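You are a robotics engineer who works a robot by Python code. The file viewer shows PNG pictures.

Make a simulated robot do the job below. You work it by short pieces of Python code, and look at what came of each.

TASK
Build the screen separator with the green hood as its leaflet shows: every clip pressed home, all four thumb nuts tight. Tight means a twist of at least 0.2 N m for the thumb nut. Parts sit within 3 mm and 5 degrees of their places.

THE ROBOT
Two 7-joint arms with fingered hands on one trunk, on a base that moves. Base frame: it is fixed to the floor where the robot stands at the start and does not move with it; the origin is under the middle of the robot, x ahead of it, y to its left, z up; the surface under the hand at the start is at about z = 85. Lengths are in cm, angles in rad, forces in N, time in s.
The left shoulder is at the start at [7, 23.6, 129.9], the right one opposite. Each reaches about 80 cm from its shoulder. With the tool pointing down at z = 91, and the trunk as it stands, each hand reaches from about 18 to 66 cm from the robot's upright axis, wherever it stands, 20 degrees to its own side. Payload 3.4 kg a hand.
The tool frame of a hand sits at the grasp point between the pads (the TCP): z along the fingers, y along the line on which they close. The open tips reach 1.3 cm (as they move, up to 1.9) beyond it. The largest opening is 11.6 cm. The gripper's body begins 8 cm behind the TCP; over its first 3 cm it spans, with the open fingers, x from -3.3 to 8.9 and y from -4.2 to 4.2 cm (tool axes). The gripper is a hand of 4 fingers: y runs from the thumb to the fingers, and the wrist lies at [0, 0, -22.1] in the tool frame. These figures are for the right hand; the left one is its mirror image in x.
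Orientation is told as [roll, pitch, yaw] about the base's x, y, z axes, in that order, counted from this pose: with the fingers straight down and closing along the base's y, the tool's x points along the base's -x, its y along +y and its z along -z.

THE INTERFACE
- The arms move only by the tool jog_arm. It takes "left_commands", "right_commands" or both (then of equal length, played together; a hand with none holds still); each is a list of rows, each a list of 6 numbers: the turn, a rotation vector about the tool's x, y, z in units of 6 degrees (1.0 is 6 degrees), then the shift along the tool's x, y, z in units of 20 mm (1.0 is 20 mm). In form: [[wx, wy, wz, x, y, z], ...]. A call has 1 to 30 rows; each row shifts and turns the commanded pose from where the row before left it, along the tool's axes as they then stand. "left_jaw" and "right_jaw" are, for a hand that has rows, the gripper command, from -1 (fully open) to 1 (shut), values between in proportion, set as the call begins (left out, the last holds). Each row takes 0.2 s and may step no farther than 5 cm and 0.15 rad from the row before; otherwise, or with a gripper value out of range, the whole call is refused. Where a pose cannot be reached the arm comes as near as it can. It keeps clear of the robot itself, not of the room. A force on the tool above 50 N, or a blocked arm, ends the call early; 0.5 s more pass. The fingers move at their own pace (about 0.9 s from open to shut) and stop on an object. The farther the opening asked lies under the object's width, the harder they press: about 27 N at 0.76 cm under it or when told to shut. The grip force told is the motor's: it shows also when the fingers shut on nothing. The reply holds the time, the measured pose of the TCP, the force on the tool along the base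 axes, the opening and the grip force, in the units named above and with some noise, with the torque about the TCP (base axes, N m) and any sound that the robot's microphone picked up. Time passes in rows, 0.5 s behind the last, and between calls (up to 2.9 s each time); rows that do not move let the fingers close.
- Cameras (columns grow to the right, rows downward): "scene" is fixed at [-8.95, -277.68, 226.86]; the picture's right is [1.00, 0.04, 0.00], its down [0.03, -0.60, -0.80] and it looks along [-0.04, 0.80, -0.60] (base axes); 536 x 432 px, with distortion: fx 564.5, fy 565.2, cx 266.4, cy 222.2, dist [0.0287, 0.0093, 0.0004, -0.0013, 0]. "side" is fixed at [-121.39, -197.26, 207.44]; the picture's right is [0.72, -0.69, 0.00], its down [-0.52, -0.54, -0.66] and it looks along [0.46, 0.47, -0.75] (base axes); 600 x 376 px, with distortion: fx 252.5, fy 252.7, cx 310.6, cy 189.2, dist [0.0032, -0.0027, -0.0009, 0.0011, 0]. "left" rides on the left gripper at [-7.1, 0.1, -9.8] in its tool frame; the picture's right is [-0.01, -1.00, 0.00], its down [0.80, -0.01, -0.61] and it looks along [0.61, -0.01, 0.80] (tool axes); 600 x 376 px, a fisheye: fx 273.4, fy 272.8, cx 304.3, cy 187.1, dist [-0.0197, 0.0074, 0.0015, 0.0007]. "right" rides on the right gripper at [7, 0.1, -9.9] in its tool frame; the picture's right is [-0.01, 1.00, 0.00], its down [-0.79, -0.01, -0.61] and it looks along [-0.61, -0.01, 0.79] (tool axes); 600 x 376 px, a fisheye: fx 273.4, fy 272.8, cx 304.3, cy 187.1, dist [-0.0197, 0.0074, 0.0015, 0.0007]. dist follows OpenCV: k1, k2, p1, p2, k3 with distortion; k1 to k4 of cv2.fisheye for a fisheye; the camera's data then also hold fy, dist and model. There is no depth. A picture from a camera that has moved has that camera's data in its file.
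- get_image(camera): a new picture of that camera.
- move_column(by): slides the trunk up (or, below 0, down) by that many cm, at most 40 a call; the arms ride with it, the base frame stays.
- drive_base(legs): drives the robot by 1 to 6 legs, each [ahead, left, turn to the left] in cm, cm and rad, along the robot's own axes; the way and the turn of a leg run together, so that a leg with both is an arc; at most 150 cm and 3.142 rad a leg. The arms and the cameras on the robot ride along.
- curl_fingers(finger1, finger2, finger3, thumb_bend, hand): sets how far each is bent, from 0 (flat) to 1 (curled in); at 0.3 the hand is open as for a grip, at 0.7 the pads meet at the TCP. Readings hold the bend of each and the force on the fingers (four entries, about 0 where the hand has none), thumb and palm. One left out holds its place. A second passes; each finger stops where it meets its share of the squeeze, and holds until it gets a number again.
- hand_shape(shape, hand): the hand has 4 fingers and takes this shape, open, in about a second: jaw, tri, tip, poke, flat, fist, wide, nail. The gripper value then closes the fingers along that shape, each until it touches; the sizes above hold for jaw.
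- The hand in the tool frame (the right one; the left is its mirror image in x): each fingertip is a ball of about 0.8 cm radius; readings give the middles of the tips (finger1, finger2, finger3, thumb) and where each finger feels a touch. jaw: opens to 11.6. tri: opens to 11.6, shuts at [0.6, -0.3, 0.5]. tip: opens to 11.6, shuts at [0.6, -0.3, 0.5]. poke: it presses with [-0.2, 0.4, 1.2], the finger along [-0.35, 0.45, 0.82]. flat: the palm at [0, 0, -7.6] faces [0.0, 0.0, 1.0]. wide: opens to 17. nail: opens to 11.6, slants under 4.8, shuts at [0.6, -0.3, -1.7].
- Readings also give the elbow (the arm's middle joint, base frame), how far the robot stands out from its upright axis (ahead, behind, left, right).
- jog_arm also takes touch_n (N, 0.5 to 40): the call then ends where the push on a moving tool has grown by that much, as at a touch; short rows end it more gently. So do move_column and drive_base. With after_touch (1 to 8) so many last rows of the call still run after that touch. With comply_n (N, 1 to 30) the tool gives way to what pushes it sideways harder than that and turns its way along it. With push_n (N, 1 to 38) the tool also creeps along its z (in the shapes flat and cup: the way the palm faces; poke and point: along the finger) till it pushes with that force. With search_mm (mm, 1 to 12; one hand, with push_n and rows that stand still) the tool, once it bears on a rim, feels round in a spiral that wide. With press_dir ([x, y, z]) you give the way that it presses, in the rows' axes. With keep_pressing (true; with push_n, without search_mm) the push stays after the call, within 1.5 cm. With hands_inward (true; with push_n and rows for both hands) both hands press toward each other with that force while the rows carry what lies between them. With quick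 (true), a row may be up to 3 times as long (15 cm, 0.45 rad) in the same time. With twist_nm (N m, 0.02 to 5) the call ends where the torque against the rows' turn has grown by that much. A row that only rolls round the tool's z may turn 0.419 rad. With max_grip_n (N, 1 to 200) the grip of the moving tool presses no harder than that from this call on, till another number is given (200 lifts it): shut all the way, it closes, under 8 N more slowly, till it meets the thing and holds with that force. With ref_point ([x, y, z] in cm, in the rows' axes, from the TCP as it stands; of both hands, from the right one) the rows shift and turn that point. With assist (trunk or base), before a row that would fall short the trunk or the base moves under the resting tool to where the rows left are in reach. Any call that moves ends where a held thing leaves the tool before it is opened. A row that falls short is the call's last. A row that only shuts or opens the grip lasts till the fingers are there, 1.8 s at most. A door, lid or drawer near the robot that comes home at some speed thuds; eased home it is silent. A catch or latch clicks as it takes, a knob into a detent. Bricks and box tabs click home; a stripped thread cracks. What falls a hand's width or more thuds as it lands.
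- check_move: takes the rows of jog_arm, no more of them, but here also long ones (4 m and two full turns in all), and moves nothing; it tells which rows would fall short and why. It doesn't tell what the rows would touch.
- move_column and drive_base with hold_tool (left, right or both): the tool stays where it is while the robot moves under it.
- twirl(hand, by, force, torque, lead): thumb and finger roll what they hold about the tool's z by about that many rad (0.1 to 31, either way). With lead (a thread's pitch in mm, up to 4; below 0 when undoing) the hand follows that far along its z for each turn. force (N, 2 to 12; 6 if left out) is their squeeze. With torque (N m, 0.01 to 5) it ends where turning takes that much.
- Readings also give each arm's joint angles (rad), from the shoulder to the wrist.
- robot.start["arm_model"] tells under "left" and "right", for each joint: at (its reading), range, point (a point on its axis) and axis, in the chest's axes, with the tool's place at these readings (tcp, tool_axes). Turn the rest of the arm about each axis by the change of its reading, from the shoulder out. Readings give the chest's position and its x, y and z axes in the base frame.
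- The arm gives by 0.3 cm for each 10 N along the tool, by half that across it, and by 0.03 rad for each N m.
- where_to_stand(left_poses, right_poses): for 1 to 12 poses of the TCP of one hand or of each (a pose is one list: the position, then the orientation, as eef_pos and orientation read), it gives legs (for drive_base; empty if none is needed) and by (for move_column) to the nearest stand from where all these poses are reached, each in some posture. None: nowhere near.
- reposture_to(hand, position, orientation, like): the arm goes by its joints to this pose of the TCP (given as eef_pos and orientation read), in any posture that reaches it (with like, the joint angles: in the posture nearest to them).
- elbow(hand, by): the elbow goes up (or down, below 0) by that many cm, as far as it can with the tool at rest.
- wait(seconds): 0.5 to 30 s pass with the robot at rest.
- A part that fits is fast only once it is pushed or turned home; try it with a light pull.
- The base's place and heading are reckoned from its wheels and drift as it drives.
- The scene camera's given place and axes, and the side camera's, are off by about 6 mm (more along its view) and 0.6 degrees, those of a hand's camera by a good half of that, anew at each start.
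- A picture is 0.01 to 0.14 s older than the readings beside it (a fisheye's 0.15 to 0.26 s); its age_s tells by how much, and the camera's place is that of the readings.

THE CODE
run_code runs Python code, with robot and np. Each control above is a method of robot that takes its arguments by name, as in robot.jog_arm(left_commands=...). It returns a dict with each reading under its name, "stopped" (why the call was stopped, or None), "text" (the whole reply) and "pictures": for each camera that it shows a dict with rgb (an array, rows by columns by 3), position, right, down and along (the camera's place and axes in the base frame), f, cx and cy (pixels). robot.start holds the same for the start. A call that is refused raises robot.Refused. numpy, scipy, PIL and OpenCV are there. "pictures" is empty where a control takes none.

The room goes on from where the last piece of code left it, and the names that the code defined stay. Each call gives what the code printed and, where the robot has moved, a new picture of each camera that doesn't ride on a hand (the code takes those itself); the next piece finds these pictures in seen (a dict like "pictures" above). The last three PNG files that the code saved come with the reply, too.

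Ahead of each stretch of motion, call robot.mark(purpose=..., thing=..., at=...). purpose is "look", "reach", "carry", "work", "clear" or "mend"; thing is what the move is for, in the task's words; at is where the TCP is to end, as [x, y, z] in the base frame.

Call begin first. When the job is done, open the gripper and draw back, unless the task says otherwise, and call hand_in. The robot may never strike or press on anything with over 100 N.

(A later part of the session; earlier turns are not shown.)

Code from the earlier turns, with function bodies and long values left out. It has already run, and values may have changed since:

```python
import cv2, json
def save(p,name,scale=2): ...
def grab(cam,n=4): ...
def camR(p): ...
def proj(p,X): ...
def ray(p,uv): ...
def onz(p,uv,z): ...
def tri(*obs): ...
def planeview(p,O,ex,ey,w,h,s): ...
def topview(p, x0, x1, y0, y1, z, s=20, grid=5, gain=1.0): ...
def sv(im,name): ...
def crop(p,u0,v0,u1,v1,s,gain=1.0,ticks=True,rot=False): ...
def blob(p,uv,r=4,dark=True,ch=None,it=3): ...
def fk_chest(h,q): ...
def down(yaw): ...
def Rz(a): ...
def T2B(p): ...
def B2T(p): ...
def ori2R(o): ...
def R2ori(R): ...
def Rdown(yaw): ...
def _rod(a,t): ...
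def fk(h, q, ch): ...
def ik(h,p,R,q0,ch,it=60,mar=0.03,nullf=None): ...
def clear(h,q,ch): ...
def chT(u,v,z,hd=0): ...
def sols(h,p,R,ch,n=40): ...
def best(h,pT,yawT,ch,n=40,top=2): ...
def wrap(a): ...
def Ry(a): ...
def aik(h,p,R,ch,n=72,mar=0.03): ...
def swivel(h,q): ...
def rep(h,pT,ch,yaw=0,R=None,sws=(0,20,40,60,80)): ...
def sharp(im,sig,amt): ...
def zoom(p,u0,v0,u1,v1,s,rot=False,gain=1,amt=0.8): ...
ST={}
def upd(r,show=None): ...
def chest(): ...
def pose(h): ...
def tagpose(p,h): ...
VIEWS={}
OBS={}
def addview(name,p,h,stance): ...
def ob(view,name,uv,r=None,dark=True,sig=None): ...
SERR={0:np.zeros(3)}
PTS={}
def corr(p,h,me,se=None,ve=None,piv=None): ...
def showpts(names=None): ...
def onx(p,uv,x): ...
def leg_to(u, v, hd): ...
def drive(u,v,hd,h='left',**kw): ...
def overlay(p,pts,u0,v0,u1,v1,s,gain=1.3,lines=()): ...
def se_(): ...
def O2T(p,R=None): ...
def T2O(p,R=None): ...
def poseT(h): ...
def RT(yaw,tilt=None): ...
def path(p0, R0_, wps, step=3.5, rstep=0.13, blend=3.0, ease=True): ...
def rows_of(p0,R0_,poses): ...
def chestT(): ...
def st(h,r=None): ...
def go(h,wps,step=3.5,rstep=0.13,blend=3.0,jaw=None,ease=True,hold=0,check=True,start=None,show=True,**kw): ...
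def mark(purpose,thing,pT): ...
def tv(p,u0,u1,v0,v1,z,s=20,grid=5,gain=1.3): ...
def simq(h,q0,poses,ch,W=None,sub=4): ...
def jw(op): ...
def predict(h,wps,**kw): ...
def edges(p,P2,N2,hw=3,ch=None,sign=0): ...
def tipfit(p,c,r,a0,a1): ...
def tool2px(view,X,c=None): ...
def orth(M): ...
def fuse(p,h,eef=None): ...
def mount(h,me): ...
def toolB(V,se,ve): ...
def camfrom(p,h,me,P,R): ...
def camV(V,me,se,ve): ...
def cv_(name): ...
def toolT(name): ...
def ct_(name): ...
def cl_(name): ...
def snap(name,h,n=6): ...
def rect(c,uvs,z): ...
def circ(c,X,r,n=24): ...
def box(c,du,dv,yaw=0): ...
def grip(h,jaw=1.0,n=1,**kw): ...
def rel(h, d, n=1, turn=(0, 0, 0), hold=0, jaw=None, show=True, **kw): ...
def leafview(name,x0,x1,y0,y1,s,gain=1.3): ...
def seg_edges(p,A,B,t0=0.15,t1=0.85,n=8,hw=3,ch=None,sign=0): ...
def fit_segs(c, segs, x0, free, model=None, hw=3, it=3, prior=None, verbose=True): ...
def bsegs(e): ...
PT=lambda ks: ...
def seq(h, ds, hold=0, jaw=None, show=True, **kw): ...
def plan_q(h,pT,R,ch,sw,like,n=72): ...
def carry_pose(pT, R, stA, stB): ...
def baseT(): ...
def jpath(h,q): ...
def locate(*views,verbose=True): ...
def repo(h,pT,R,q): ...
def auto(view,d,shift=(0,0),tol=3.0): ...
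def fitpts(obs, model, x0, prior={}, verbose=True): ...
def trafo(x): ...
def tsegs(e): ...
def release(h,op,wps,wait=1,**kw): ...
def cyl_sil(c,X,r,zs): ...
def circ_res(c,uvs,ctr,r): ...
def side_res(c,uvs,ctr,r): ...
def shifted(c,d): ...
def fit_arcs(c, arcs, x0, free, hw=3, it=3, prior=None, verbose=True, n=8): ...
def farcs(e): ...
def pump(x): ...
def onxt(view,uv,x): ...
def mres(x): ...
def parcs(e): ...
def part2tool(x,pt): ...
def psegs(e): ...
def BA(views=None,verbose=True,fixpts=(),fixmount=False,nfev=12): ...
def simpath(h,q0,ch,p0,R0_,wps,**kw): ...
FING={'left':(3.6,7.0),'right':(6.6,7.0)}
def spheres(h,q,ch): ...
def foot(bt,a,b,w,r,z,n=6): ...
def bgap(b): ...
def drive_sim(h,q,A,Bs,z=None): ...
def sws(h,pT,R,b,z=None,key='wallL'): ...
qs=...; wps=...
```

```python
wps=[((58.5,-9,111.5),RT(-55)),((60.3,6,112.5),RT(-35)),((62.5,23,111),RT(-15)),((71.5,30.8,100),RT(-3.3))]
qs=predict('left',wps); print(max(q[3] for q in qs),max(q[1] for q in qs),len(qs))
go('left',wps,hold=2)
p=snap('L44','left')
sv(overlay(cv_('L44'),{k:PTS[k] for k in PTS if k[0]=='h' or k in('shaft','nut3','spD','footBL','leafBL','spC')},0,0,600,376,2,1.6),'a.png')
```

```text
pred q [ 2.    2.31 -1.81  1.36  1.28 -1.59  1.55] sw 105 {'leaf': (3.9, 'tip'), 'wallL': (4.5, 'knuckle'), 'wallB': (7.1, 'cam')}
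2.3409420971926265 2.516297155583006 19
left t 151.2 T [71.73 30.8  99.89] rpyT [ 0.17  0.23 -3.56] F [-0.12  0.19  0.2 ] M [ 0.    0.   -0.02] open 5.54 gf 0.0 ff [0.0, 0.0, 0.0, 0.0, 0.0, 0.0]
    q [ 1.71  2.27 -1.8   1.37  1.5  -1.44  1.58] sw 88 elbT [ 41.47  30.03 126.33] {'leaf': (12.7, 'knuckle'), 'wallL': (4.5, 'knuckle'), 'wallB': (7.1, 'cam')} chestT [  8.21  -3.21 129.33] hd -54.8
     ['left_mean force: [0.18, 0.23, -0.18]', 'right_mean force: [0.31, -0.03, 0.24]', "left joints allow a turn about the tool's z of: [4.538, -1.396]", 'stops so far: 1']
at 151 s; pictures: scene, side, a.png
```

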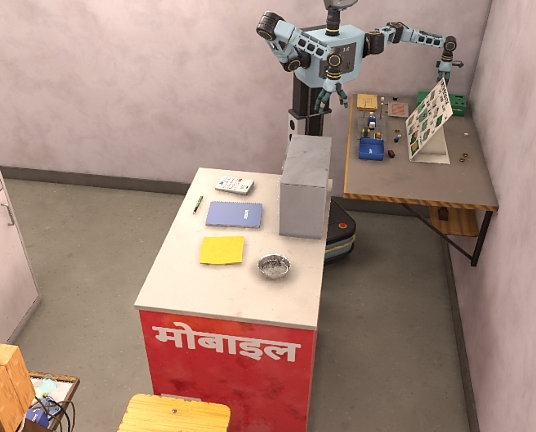

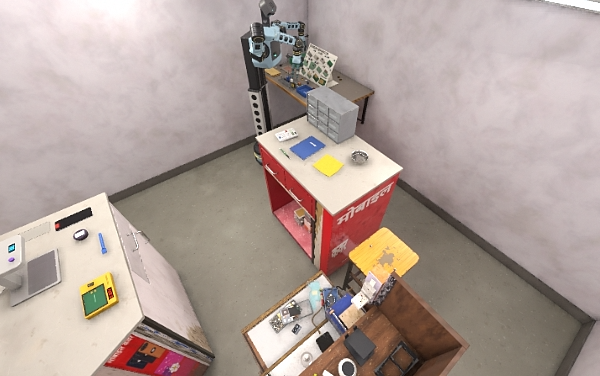

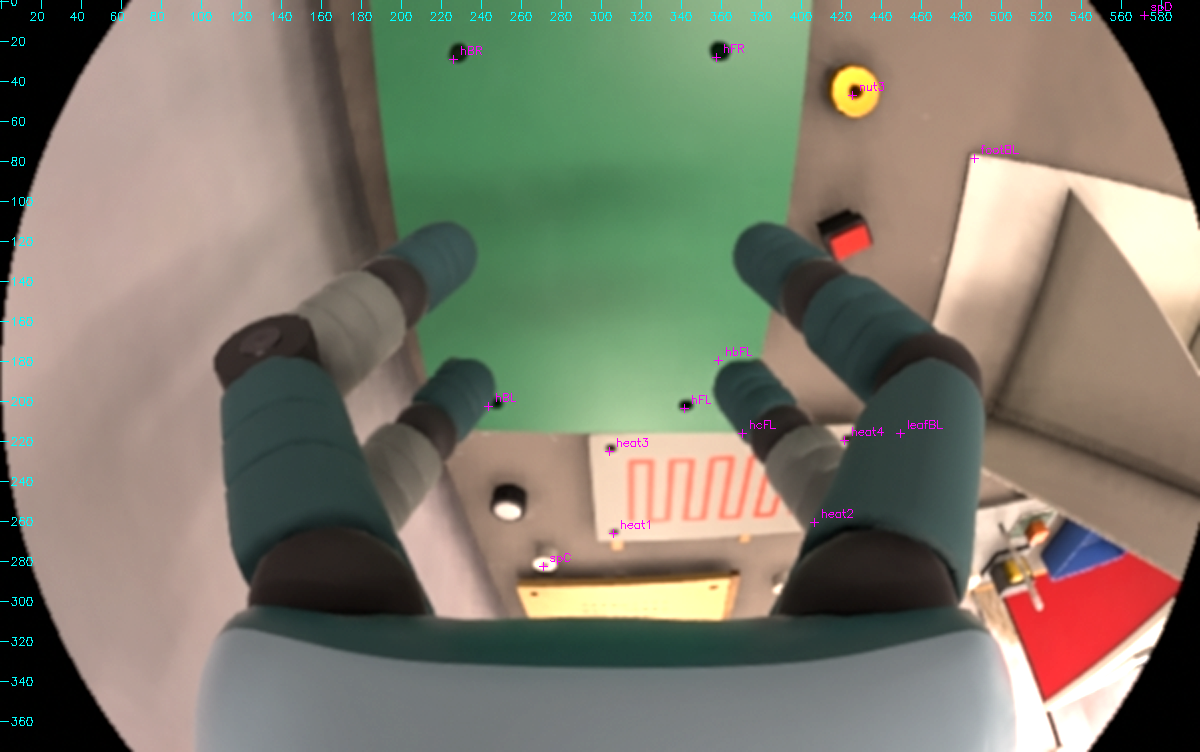

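```python
OBS['L44']={}
auto('L44',{'nut3':6,'hFR':8,'hBR':8,'hFL':6},shift=(1,-2.3),tol=4)
auto('L44',{'heat3':4,'heat1':3},shift=(0.5,-1))
locate('L44')
c=ct_('L44')
for k in ['hFR','hBR','hFL']: print(k,onz(c,OBS['L44'][k][0],91.05),B2T(PTS[k]))
sv(np.hstack([tv(cv_('L44'),55,82,16,46,91.05,s=22,gain=1.5),tv(cv_('L44'),55,82,16,46,85.1,s=22,gain=1.8)]),'a.png')
sv(crop(VIEWS['L44']['p'],380,10,480,150,7,1.4),'b.png')
```

```text
[('nut3', [1.8, -2.0]), ('hFR', [1.9, -3.0]), ('hBR', [2.5, -3.5]), ('hFL', [0.7, -1.7])]
[('heat3', [0.7, -1.5]), ('heat1', [0.7, -1.0])]
{11: [-0.014, -0.3584, -0.0134]}
L44 rms 0.28 [-0.001, 0.0, 0.041, 0.002, -0.001, 0.0] []
tool [71.48 30.9  99.88] [ 0.19  0.15 -3.44]
hFR [77.1  26.87 91.05] [77.09 26.85 91.05]
hBR [77.63 35.63 91.05] [77.64 35.67 91.04]
hFL [61.75 27.81 91.05] [61.8  27.76 91.07]
at 151 s; pictures: a.png, b.png
```

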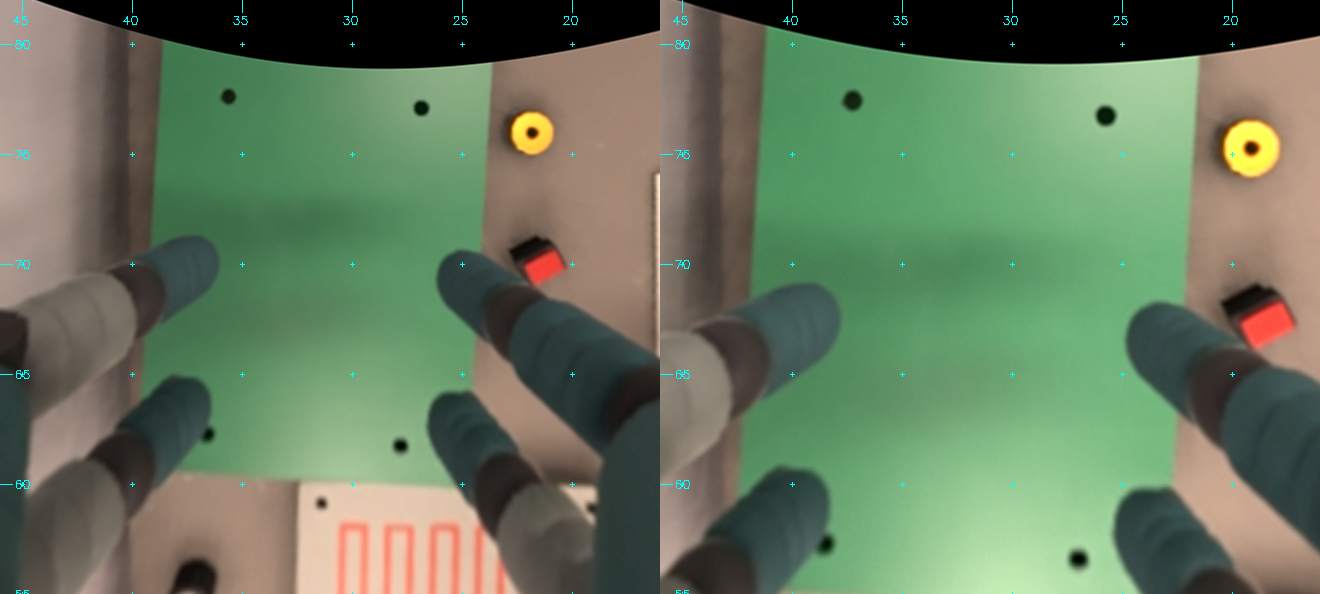

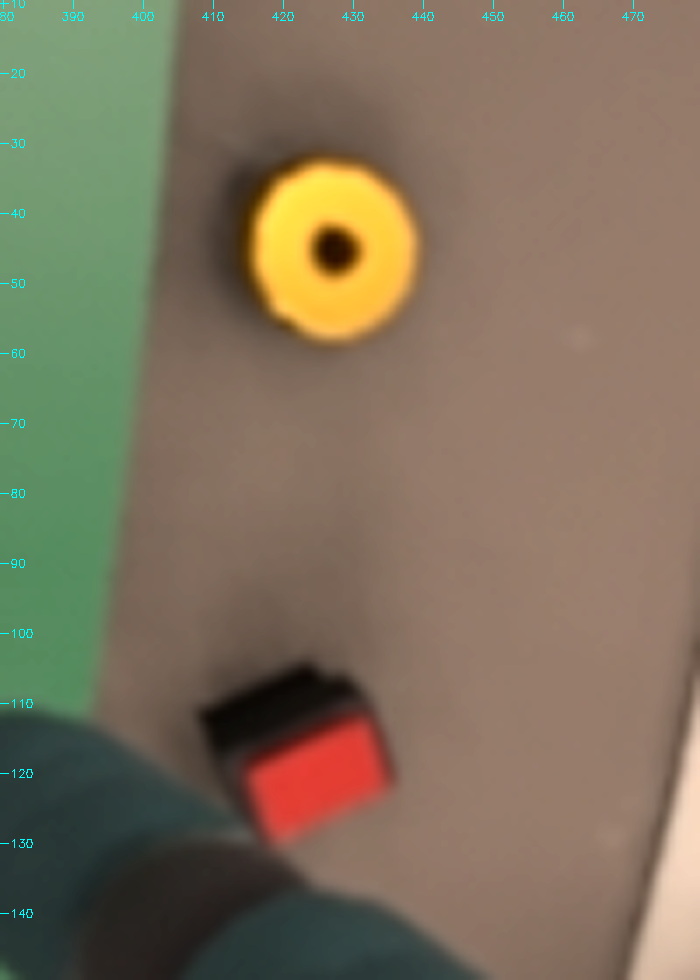

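```python
r=upd(robot.hand_shape(shape='wide',hand='left'),'left'); print(ST['left_fingertips']); FING['left']=(9.5,9.5)
p=snap('L45','left')
OBS['L45']={}
auto('L45',{'nut3':6,'hFR':8,'hBR':8,'hFL':6,'hBL':6},tol=5)
auto('L45',{'heat3':4,'heat1':3,'heat2':3,'heat4':3})
sv(overlay(cv_('L45'),{k:PTS[k] for k in PTS if k[0]=='h' or k in('shaft','nut3','spD','footBL','leafBL','spC')},0,0,600,376,2,1.6),'a.png')
```

```text
left t 152.1 T [71.55 30.9  99.9 ] rpyT [ 0.17  0.23 -3.41] F [ 0.9  -1.02  0.8 ] M [-0.01 -0.    0.  ] open 16.66 gf 0.0 ff [0.0, 0.0, 0.0, 0.1, 0.1, 0.0]
    q [ 1.71  2.26 -1.8   1.36  1.5  -1.44  1.58] sw 88 elbT [ 41.25  30.07 126.33] {'leaf': (12.8, 'knuckle'), 'wallL': (4.3, 'knuckle'), 'wallB': (7.2, 'cam')} chestT [  8.1   -3.26 129.33] hd -54.6
     ['stops so far: 1']
[[-1.85, 9.35, -1.18], [1.91, 9.21, -1.11], [1.88, -9.19, -1.11], [-1.98, -9.1, -1.16]]
[('nut3', [-0.4, -0.0]), ('hFR', [-1.3, 0.1]), ('hBR', [-0.1, 0.5]), ('hFL', [-1.4, 0.2]), ('hBL', [2.5, 0.5])]
[('heat3', [-0.4, -0.2]), ('heat1', [-0.1, -0.0]), ('heat2', [-0.1, -0.0]), ('heat4', [-0.4, -0.2])]
at 152 s; pictures: scene, side, a.png
```

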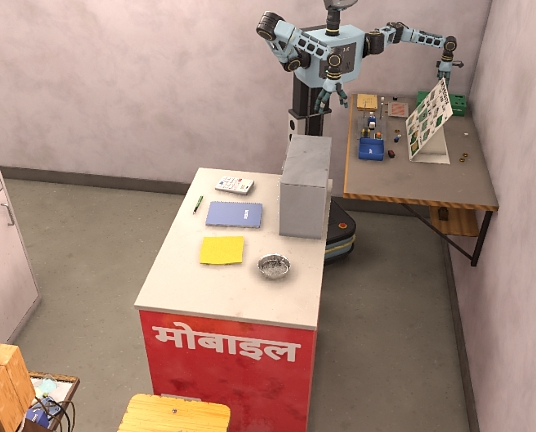

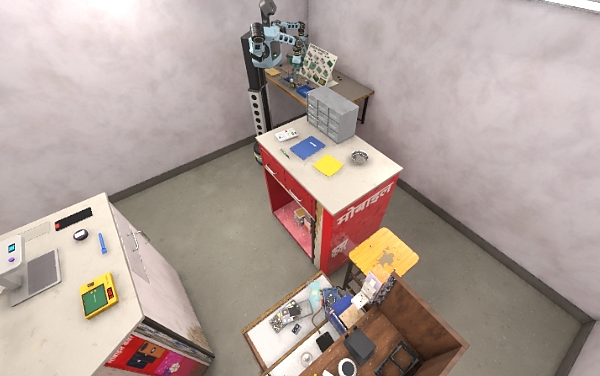

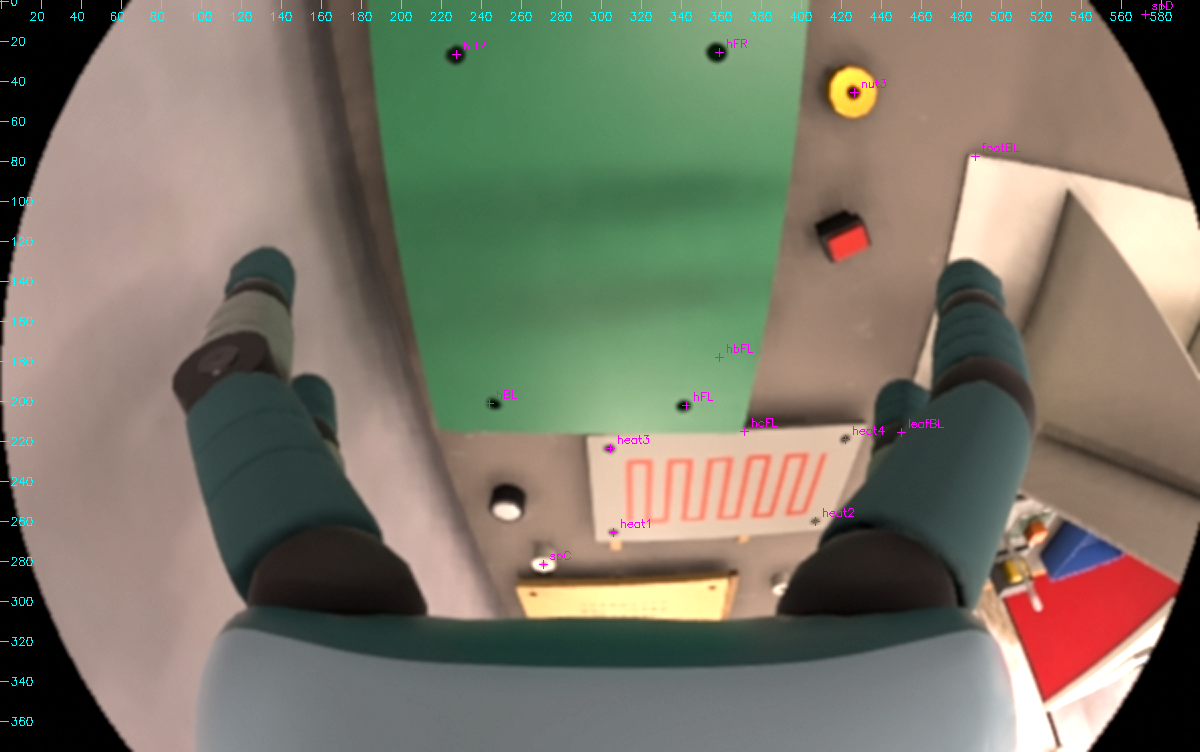

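```python
PTS['hBL']=T2B(onz(ct_('L45'),OBS['L45']['hBL'][0],91.05)); hb=OBS['L45'].pop('hBL'); locate('L45'); OBS['L45']['hBL']=hb
c=ct_('L45'); Hh={k:onz(c,OBS['L45'][k][0],91.05) for k in ['hFR','hBR','hFL','hBL']}; PTS['hBL']=T2B(Hh['hBL']); print(Hh)
print([round(float(np.linalg.norm(Hh[a]-Hh[b])),3) for a,b in [('hFR','hBR'),('hFL','hBL'),('hFR','hFL'),('hBR','hBL')]])
hc=np.mean(list(Hh.values()),0); d=Hh['hFR']+Hh['hBR']-Hh['hFL']-Hh['hBL']; hy=np.degrees(np.arctan2(d[1],d[0])); print(hc,hy)
hsegs=lambda e:[((-9,e[0],0),(8,e[0],0),0.02,0.5),((-9,e[0],0),(8,e[0],0),0.5,0.98),((-9,e[1],0),(8,e[1],0),0.02,0.5),((-9,e[1],0),(8,e[1],0),0.5,0.98),((e[2],-7,0),(e[2],7,0),0.05,0.95)]
x,ln=fit_segs(c,hsegs,[*hc,0,0,hy,7.5,-7.5,-9.4],[5,6,7,8])
sv(overlay(c,Hh,150,0,450,250,4,1.5,lines=ln),'a.png')
```

```text
{11: [-0.0177, -0.4093, -0.014]}
L45 rms 0.27 [-0.0, -0.0, 0.05, 0.001, -0.001, -0.0] []
tool [71.54 30.8  99.89] [ 0.16  0.15 -3.48]
{'hFR': array([77.1 , 26.87, 91.05]), 'hBR': array([77.63, 35.63, 91.05]), 'hFL': array([61.75, 27.82, 91.05]), 'hBL': array([62.29, 36.61, 91.05])}
[8.775, 8.8, 15.376, 15.372]
[69.69 31.73 91.05] -3.604250738786088
fit [69.693, 31.732, 91.05, 0.0, 0.0, -3.559, 7.508, -7.485, -9.5] res [-0.0, 0.01, -0.0, 0.01, -0.07] sd [0.13, 0.07, 0.17, 0.1, 0.44]
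at 152 s; pictures: a.png
```

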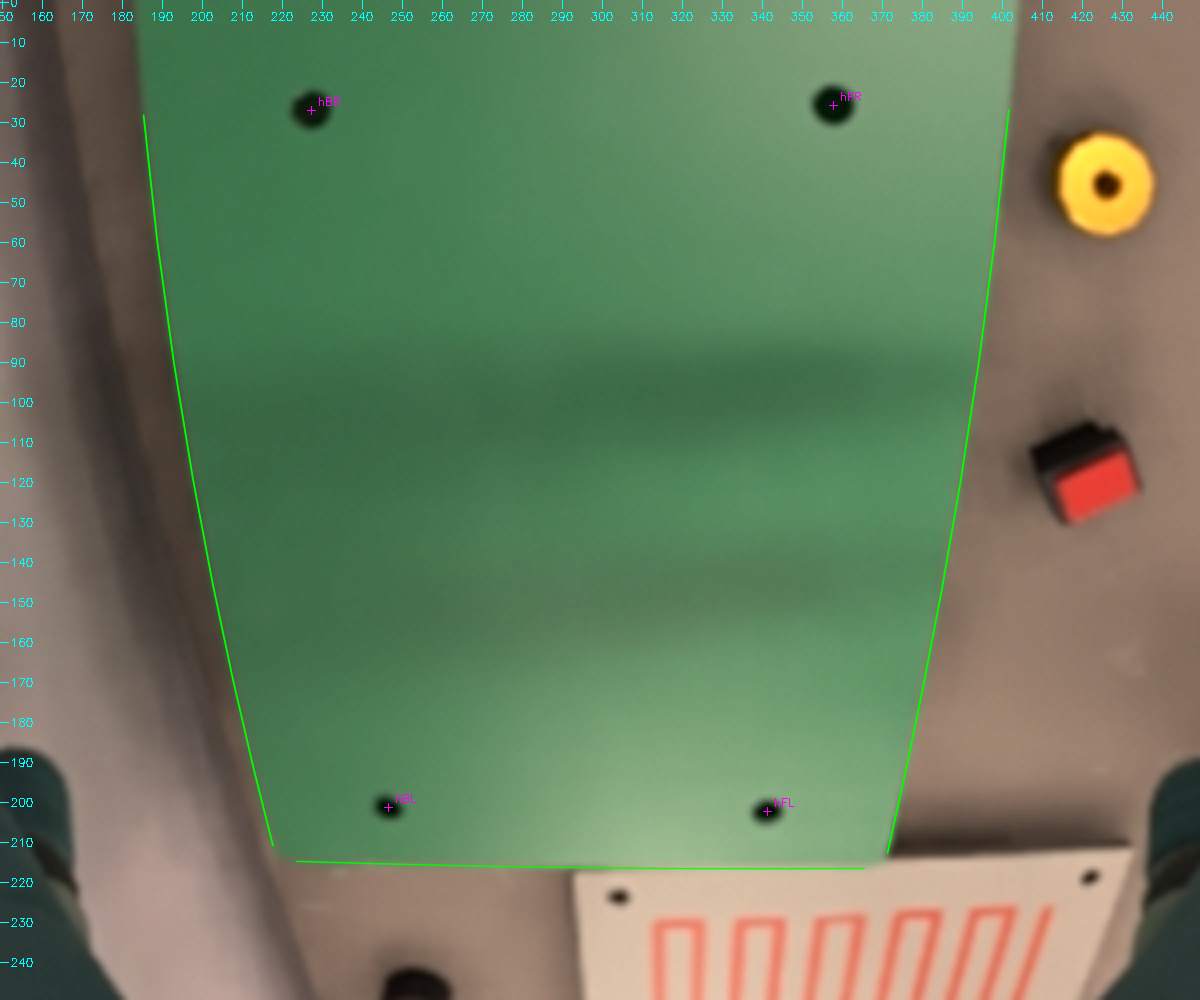

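```python
HY=-3.58; G=np.array([69.69,31.73,89.15])+Rz(np.radians(HY))@[0.5,0,0]
mark('reach','green hood',G)
predict('left',[((G[0],G[1],95),RT(HY)),(G,RT(HY))])
go('left',[((G[0],G[1],95.5),RT(HY)),(G,RT(HY))],step=2.5,blend=1.5,start=toolT('L45'),hold=2)
print(ST['left_fingertips'])
p=snap('L46','left'); OBS['L46']={}
auto('L46',{'hFR':16,'hBR':16},tol=12)
sv(overlay(cv_('L46'),{k:PTS[k] for k in PTS if k[0]=='h' or k in('shaft','nut3','spD','footBL','leafBL','spC')},0,0,600,376,2,1.6),'a.png')
```

```text
pred q [ 1.89  2.25 -2.16  1.23  1.49 -1.19  1.52] sw 82 {'leaf': (10.6, 'knuckle'), 'wallL': (0.5, 'tip'), 'wallB': (7.6, 'cam')}
left t 153.8 T [70.28 31.58 89.21] rpyT [ 0.17  0.23 -3.44] F [ 0.6   0.06 -0.5 ] M [-0.02 -0.01 -0.01] open 16.96 gf 0.1 ff [0.0, 0.0, 0.0, 0.0, 0.1, 0.0]
    q [ 1.91  2.24 -2.17  1.22  1.48 -1.2   1.52] sw 82 elbT [ 42.25  28.95 122.75] {'leaf': (12.8, 'knuckle'), 'wallL': (0.8, 'tip'), 'wallB': (8.3, 'cam')} chestT [  8.24  -3.38 129.45] hd -54.7
     ['left_mean force: [0.07, 0.12, -0.85]', 'right_mean force: [0.07, -0.15, -0.23]', "left joints allow a turn about the tool's z of: [4.538, -1.571]", 'stops so far: 1']
[[-1.84, 9.43, -1.32], [1.86, 9.48, -1.35], [1.91, -9.42, -1.31], [-1.91, -9.43, -1.38]]
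[('hFR', [0.5, -0.4]), ('hBR', [2.3, -0.6])]
at 154 s; pictures: scene, side, a.png
```

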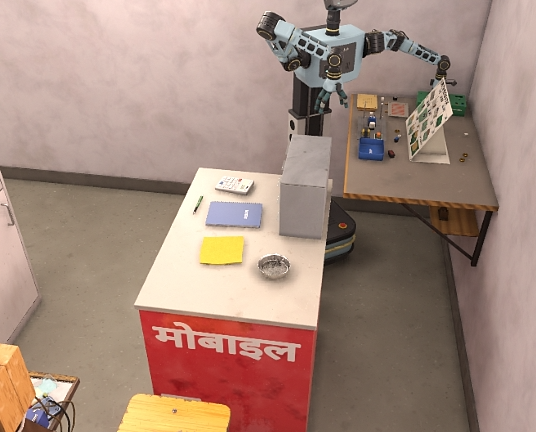

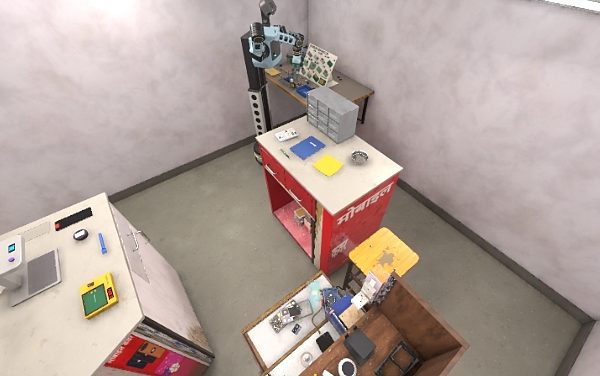

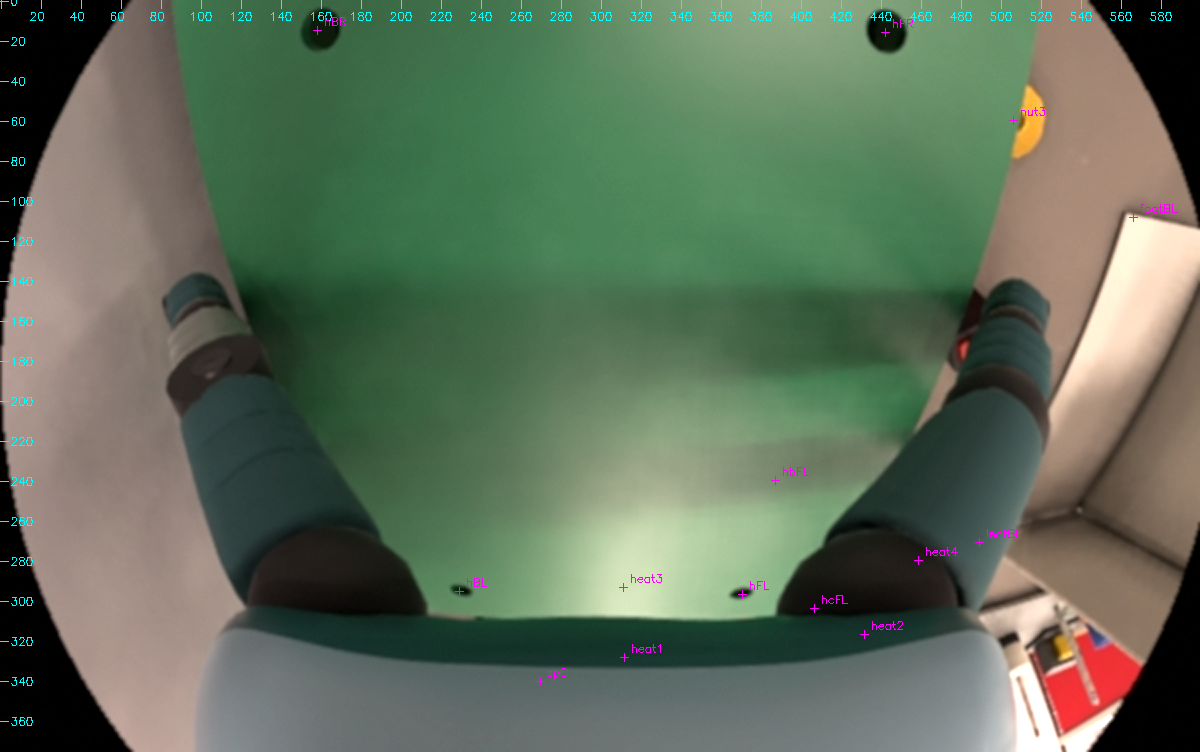

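```python
grip('left',1.0,n=2,max_grip_n=28)
p=snap('L47','left'); OBS['L47']={}
print({k:ST[k] for k in ST if k.startswith('left') and ('touch' in k or 'bend' in k)})
sv(overlay(cv_('L47'),{k:PTS[k] for k in ['hFR','hBR','hFL','hBL']},0,0,600,376,2,1.6),'a.png')
```

```text
left t 154.9 T [70.27 31.62 89.4 ] rpyT [ 0.06  0.11 -3.55] F [-0.76 -0.47  4.8 ] M [-0.08  0.   -0.05] open 15.99 gf 4.3 ff [1.7, 3.4, 3.3, 0.0, 3.0, 0.0]
    q [ 1.91  2.24 -2.17  1.22  1.48 -1.2   1.52] sw 82 elbT [ 42.25  28.95 122.75] {'leaf': (12.7, 'knuckle'), 'wallL': (0.9, 'tip'), 'wallB': (8.3, 'cam')} chestT [  8.16  -3.39 129.51] hd -54.7
     ['left_mean force: [0.33, -0.46, 2.54]', 'left_touch: [[-1.88, 7.67, -1.69], [1.88, 7.72, -1.67], [1.89, -7.29, -1.67], [-1.87, -7.28, -1.69]]', 'right_mean force: [0.05, 0.01, -0.1]', "left joints allow a turn about the tool's z of: [4.538, -1.571]", 'stops so far: 1']
    tips [[-1.86, 8.96, -0.91], [1.88, 8.91, -1.06], [1.91, -8.61, -0.84], [-1.82, -8.56, -0.75]]
{'left_bend': [0.02, 0.04, 0.07, 0.23], 'left_touch': [[-1.88, 7.67, -1.69], [1.88, 7.72, -1.67], [1.89, -7.29, -1.67], [-1.87, -7.28, -1.69]]}
at 155 s; pictures: scene, side, a.png
```

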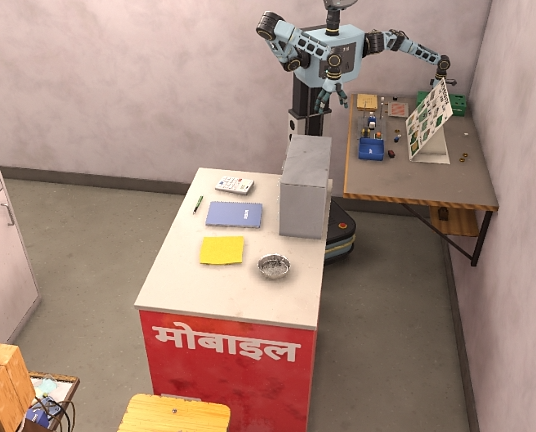

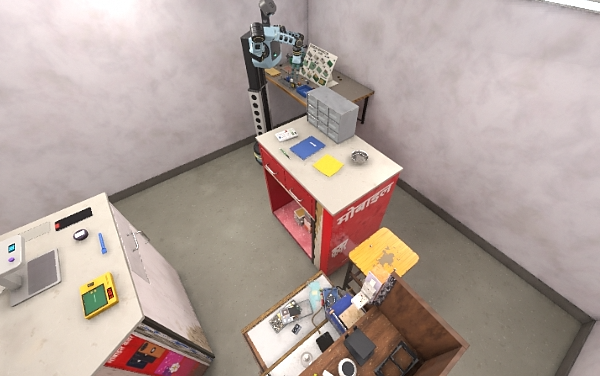

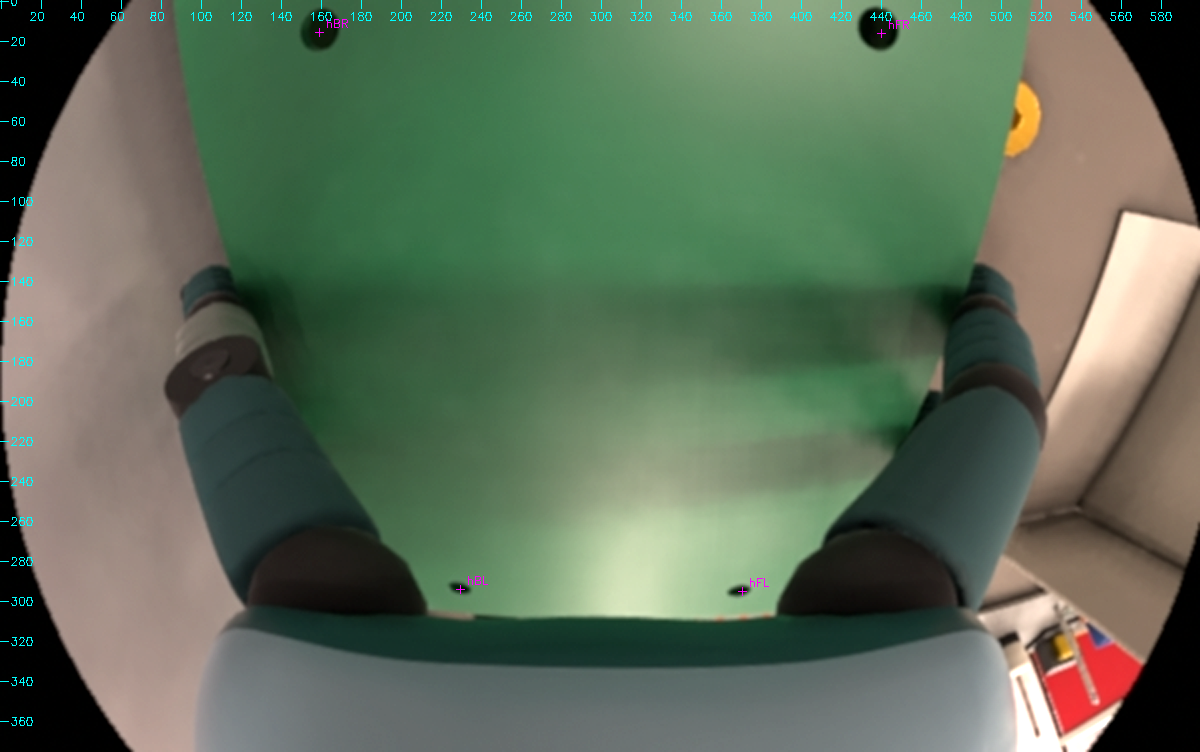

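```python
r=upd(robot.wait(seconds=0.5),'left'); print(r['text'])
```

```text
left t 155.4 T [70.27 31.63 89.39] rpyT [ 0.06  0.11 -3.55] F [-0.73  0.23  4.6 ] M [-0.04 -0.   -0.03] open 15.92 gf 4.7 ff [1.6, 3.6, 3.1, 0.1, 3.5, 0.0]
    q [ 1.91  2.24 -2.17  1.22  1.48 -1.2   1.52] sw 82 elbT [ 42.25  28.95 122.75] {'leaf': (12.8, 'knuckle'), 'wallL': (0.8, 'tip'), 'wallB': (8.4, 'cam')} chestT [  8.16  -3.39 129.51] hd -54.7
     ['left_mean force: [0.27, -1.05, 4.4]', 'left_touch: [[-1.9, 7.67, -1.66], [1.92, 7.69, -1.68], [1.86, -7.32, -1.67], [-1.9, -7.28, -1.73]]', 'right_mean force: [-0.55, -0.29, 0.0]', 'stops so far: 1']
time: 155.4
left_eef_pos: [72.99, 24.6, 89.39]
left_orientation: [0.001, 0.002, -0.158]
left_force: [-0.7, 0.3, 4.6]
left_mean force: [0.27, -1.05, 4.4]
left_moment: [-0.04, 0.0, -0.03]
left_opening: 15.92
left_gripper_force: 4.7
left_shape: wide
left_bend: [0.03, 0.04, 0.07, 0.23]
left_finger forces: [1.6, 3.6, 3.1, 0.1, 3.5, 0.0]
left_fingertips: [[-1.86, 8.96, -0.91], [1.88, 8.91, -1.06], [1.91, -8.61, -0.84], [-1.82, -8.56, -0.75]]
left_touch: [[-1.9, 7.67, -1.66], [1.92, 7.69, -1.68], [1.86, -7.32, -1.67], [-1.9, -7.28, -1.73]]
left_joint angles: [1.911, 2.243, -2.168, 1.218, 1.477, -1.197, 1.522]
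left_elbow: [44.85, 24.62, 122.75]
right_eef_pos: [10.38, -45.19, 116.99]
right_orientation: [0.001, 0.0, -1.051]
right_force: [0.1, 0.6, -0.2]
right_mean force: [-0.55, -0.29, 0.0]
right_moment: [0.0, 0.02, 0.0]
right_opening: 11.56
right_gripper_force: 0.1
right_shape: jaw
right_bend: [0.3, 0.3, 0.3, 0.3]
right_finger forces: [0.1, 0.0, 0.0, 0.0, 0.0, 0.0]
right_fingertips: [[1.89, 6.63, 0.59], [-1.96, 6.58, 0.55], [-1.87, -6.65, 0.55], [1.94, -6.57, 0.56]]
right_joint angles: [-0.384, 2.47, 0.611, 2.183, -0.846, 1.162, 2.482]
right_elbow: [-17.61, -39.02, 149.18]
trunk travel left (down, up): [-80.4, 13.6]
robot x, y, heading: [7.83, -4.59, -1.05]
stands out: [41.9, 26.3, 79.4, 46.7]
chest position: [7.81, -4.31, 129.51]
chest axes: [[0.4972, -0.8676, -0.0009], [0.8676, 0.4972, -0.0004], [0.0008, -0.0006, 1.0]]
stops so far: 1
at 155 s; pictures: scene, side
```

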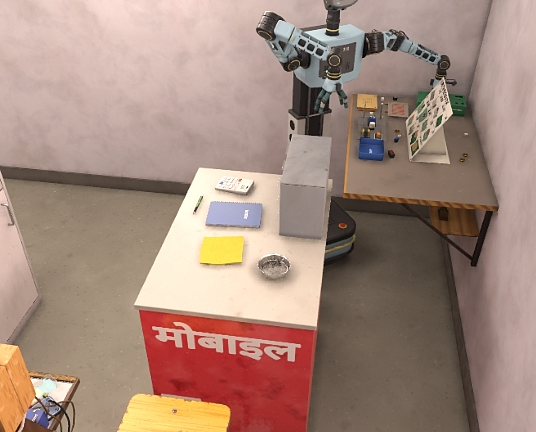

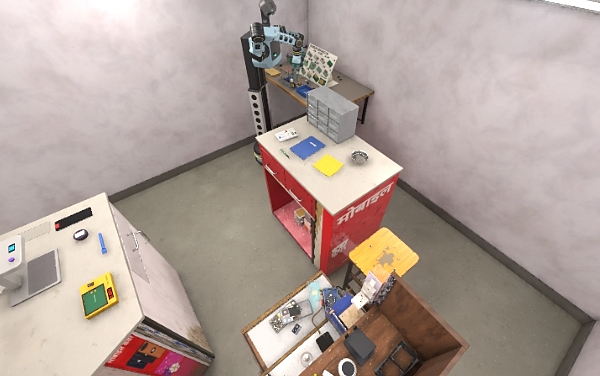

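```python
mark('carry','green hood',(35.4,2.2,90))
seq('left',[(0,0,0.12)]*3,hold=3,jaw=1.0); print(ST['left_fingertips'],ST.get('left_touch'))
```

```text
left t 156.7 T [70.27 31.64 89.6 ] rpyT [ 0.23  0.23 -3.55] F [-0.09 -1.11  1.3 ] M [ 0.03  0.01 -0.04] open 16.01 gf 5.4 ff [1.4, 2.7, 2.4, 0.0, 2.7, 0.0]
    q [ 1.9   2.25 -2.16  1.23  1.48 -1.2   1.52] sw 82 elbT [ 41.81  29.26 122.97] {'leaf': (12.8, 'knuckle'), 'wallL': (0.7, 'tip'), 'wallB': (8.3, 'cam')} chestT [  8.27  -3.37 129.53] hd -54.7
     ['left_mean force: [-0.38, -1.12, 1.7]', 'left_touch: [[-1.91, 7.63, -1.56], [1.92, 7.62, -1.56], [1.9, -7.38, -1.49], [-1.87, -7.43, -1.67]]', 'right_mean force: [0.04, -0.12, 0.08]', "left joints allow a turn about the tool's z of: [4.538, -1.396]", 'stops so far: 1']
[[-1.86, 8.95, -0.94], [1.97, 8.75, -0.78], [1.91, -8.67, -0.68], [-1.89, -8.59, -0.71]] [[-1.91, 7.63, -1.56], [1.92, 7.62, -1.56], [1.9, -7.38, -1.49], [-1.87, -7.43, -1.67]]
at 157 s; pictures: scene, side
```

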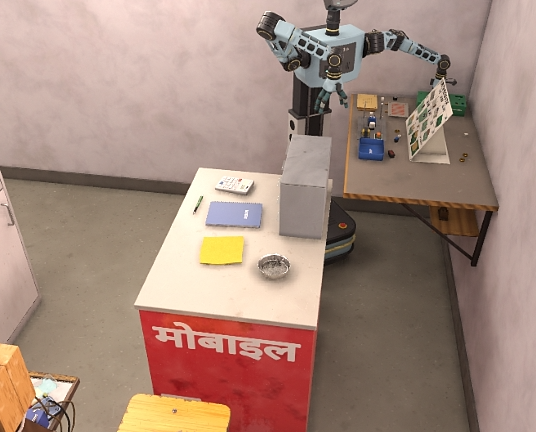

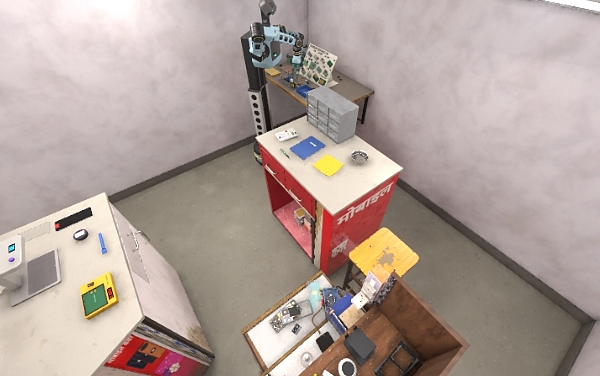

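```python
mark('reach','green hood',G)
r=upd(robot.curl_fingers(finger1=0.6,finger2=0.6,finger3=0.6,thumb_bend=0.6,hand='left'),'left'); print(ST['left_fingertips'],ST['left_bend'],ST['left_shape'])
p=snap('L48','left'); OBS['L48']={}
sv(overlay(cv_('L48'),{k:PTS[k] for k in ['hFR','hBR','hFL','hBL']},0,0,600,376,2,1.6),'a.png')
```

```text
left t 157.7 T [70.45 31.44 89.93] rpyT [ 0.34 -0.17 -3.61] F [ 0.27 -3.89  8.6 ] M [ 0.34 -0.07 -0.24] open 15.31 gf 16.4 ff [7.1, 8.7, 2.5, 0.1, 14.7, 0.1]
    q [ 1.9   2.25 -2.15  1.24  1.47 -1.2   1.53] sw 83 elbT [ 41.8   29.44 122.89] {'leaf': (12.5, 'knuckle'), 'wallL': (0.9, 'tip'), 'wallB': (8.4, 'cam')} chestT [  8.05  -3.5  129.51] hd -54.7
     ['left_mean force: [-0.17, -2.76, 6.55]', 'left_touch: [[-1.86, 8.04, -1.04], [1.88, 8.01, -1.13], [1.85, -6.97, -1.2], [-1.82, -6.98, -1.25]]', 'right_mean force: [0.19, -0.07, 0.07]', 'stops so far: 1']
[[-1.89, 8.83, -0.81], [1.94, 8.79, -0.86], [1.86, -8.21, -0.4], [-1.91, -7.96, -0.25]] [0.04, 0.05, 0.12, 0.31] fingers
at 158 s; pictures: scene, side, a.png
```

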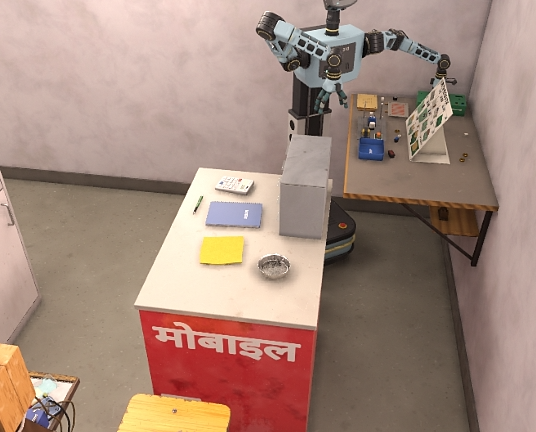

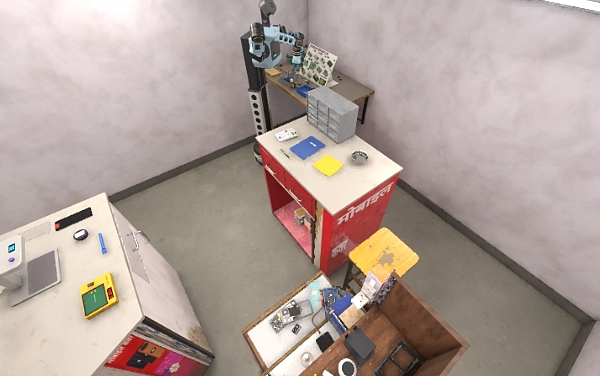

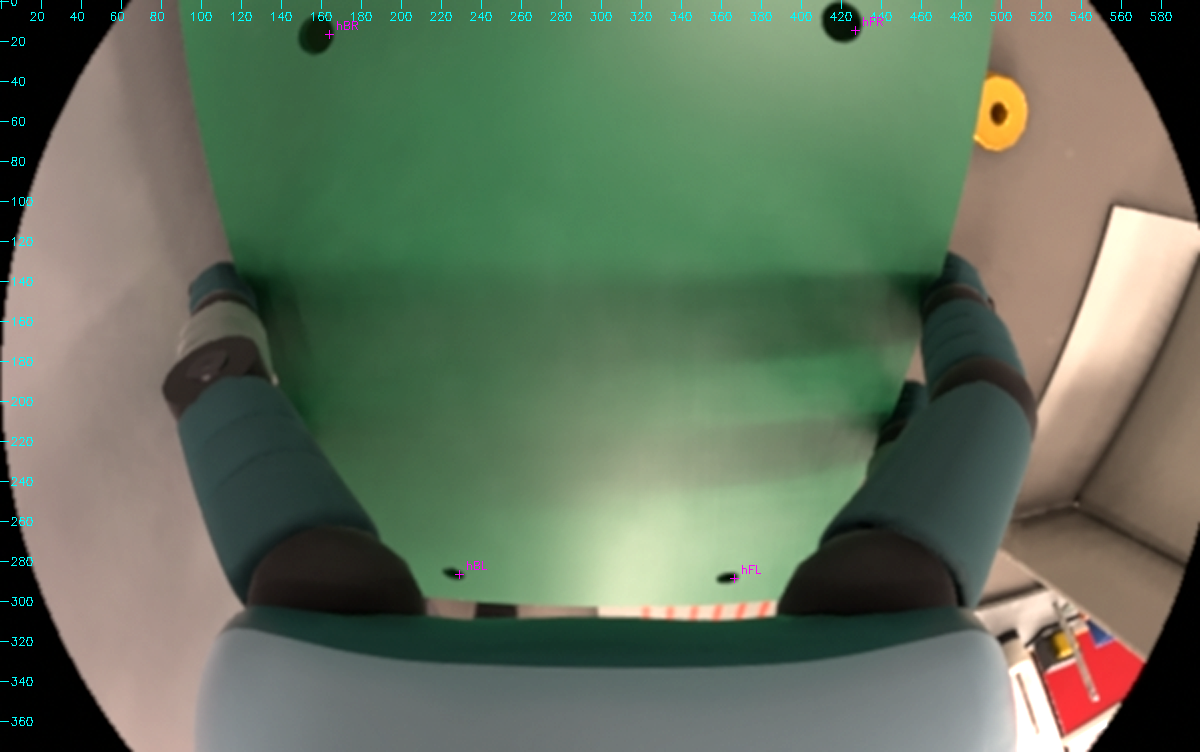

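```python
def fview(name,x=-1.9):
    c=cl_(name); im=planeview(c,np.array([x,12,-11.]),np.array([0,-1,0.]),np.array([0,0,1.]),24,13,25); im=np.clip(im*1.7,0,255).astype(np.uint8).copy()
    for y in range(-11,12):
        for z_ in range(-10,2): cv2.drawMarker(im,(int((12-y)*25),int((z_+11)*25)),(0,255,255),cv2.MARKER_CROSS,3 if (y%5 or z_%5) else 9,1)
    for t in VIEWS[name]['tips']:
        if t[0]<0: cv2.circle(im,(int((12-t[1])*25),int((t[2]+11)*25)),20,(255,0,255),1)
    return im
sv(np.vstack([np.hstack([fview('L46'),fview('L47')]),np.hstack([fview('L48'),fview('L0')])]),'a.png')
```

```text
Traceback (most recent call last):
  File "code124", line 8, in <module>
    sv(np.vstack([np.hstack([fview('L46'),fview('L47')]),np.hstack([fview('L48'),fview('L0')])]),'a.png')
                                                                                 ~~~~~^^^^^^
  File "code124", line 5, in fview
    for t in VIEWS[name]['tips']:
             ~~~~~~~~~~~^^^^^^^^
KeyError: 'tips'
at 158 s; pictures: none, as the robot has not moved
```

```python
sv(np.vstack([np.hstack([fview('L46'),fview('L47')]),np.hstack([fview('L48'),fview('L44')])]),'a.png')
```

```text
at 158 s; pictures: a.png
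```

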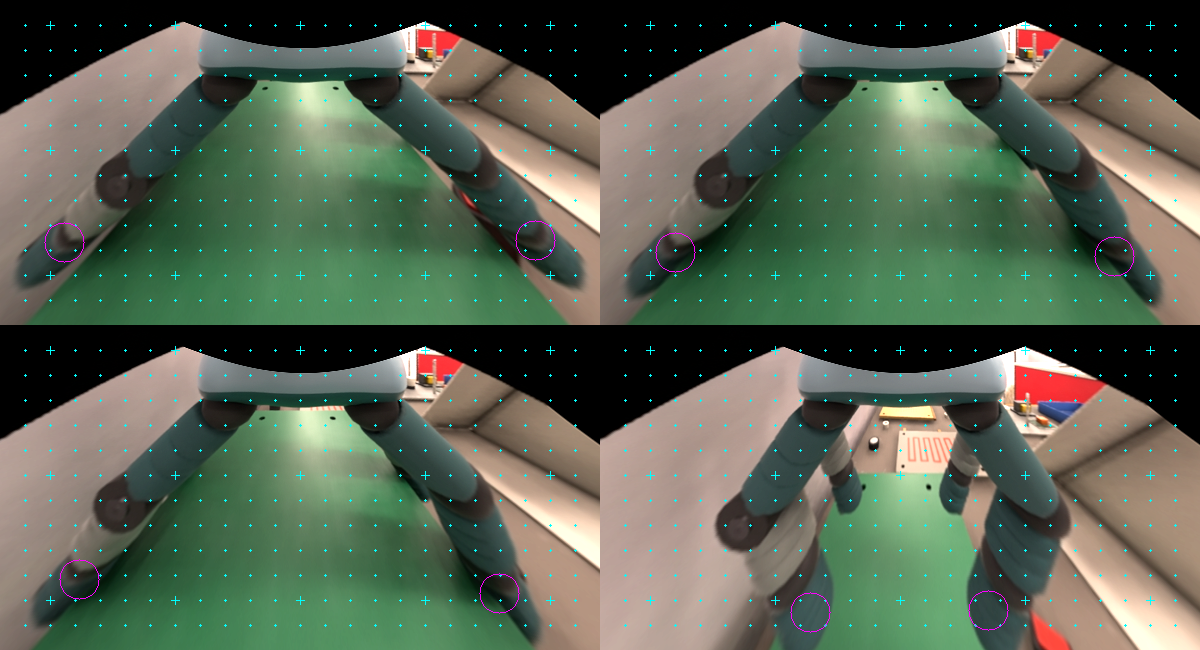

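```python
mark('carry','green hood',(35.4,2.2,90))
seq('left',[(0,-0.03,0.15)]*5,hold=4); print(ST['left_fingertips'],ST.get('left_touch'))
p=snap('L49','left'); OBS['L49']={}
sv(overlay(cv_('L49'),{k:PTS[k] for k in ['hFR','hBR','hFL','hBL','nut3']},0,0,600,376,2,1.6),'a.png')
```

```text
left t 159.5 T [70.28 31.27 90.53] rpyT [ 0.17 -0.17 -3.5 ] F [ 0.73 -2.34  4.  ] M [ 0.18 -0.04 -0.17] open 14.92 gf 11.8 ff [5.6, 6.2, 2.6, 0.1, 10.6, 0.0]
    q [ 1.88  2.26 -2.12  1.26  1.47 -1.21  1.54] sw 83 elbT [ 41.4   29.24 123.43] {'leaf': (12.2, 'knuckle'), 'wallL': (1.0, 'tip'), 'wallB': (8.5, 'cam')} chestT [  8.11  -3.53 129.59] hd -54.7
     ['left_mean force: [0.3, -0.84, 4.04]', 'left_touch: [[-1.93, 7.99, -0.65], [1.89, 7.99, -0.66], [1.87, -7.04, -0.71], [-1.93, -7.07, -0.66]]', 'right_mean force: [-0.01, -0.04, 0.1]', "left joints allow a turn about the tool's z of: [4.538, -1.396]", 'stops so far: 1']
[[-1.98, 8.75, -0.69], [1.91, 8.55, -0.71], [1.92, -8.02, -0.21], [-1.88, -7.75, -0.19]] [[-1.93, 7.99, -0.65], [1.89, 7.99, -0.66], [1.87, -7.04, -0.71], [-1.93, -7.07, -0.66]]
at 160 s; pictures: scene, side, a.png
```

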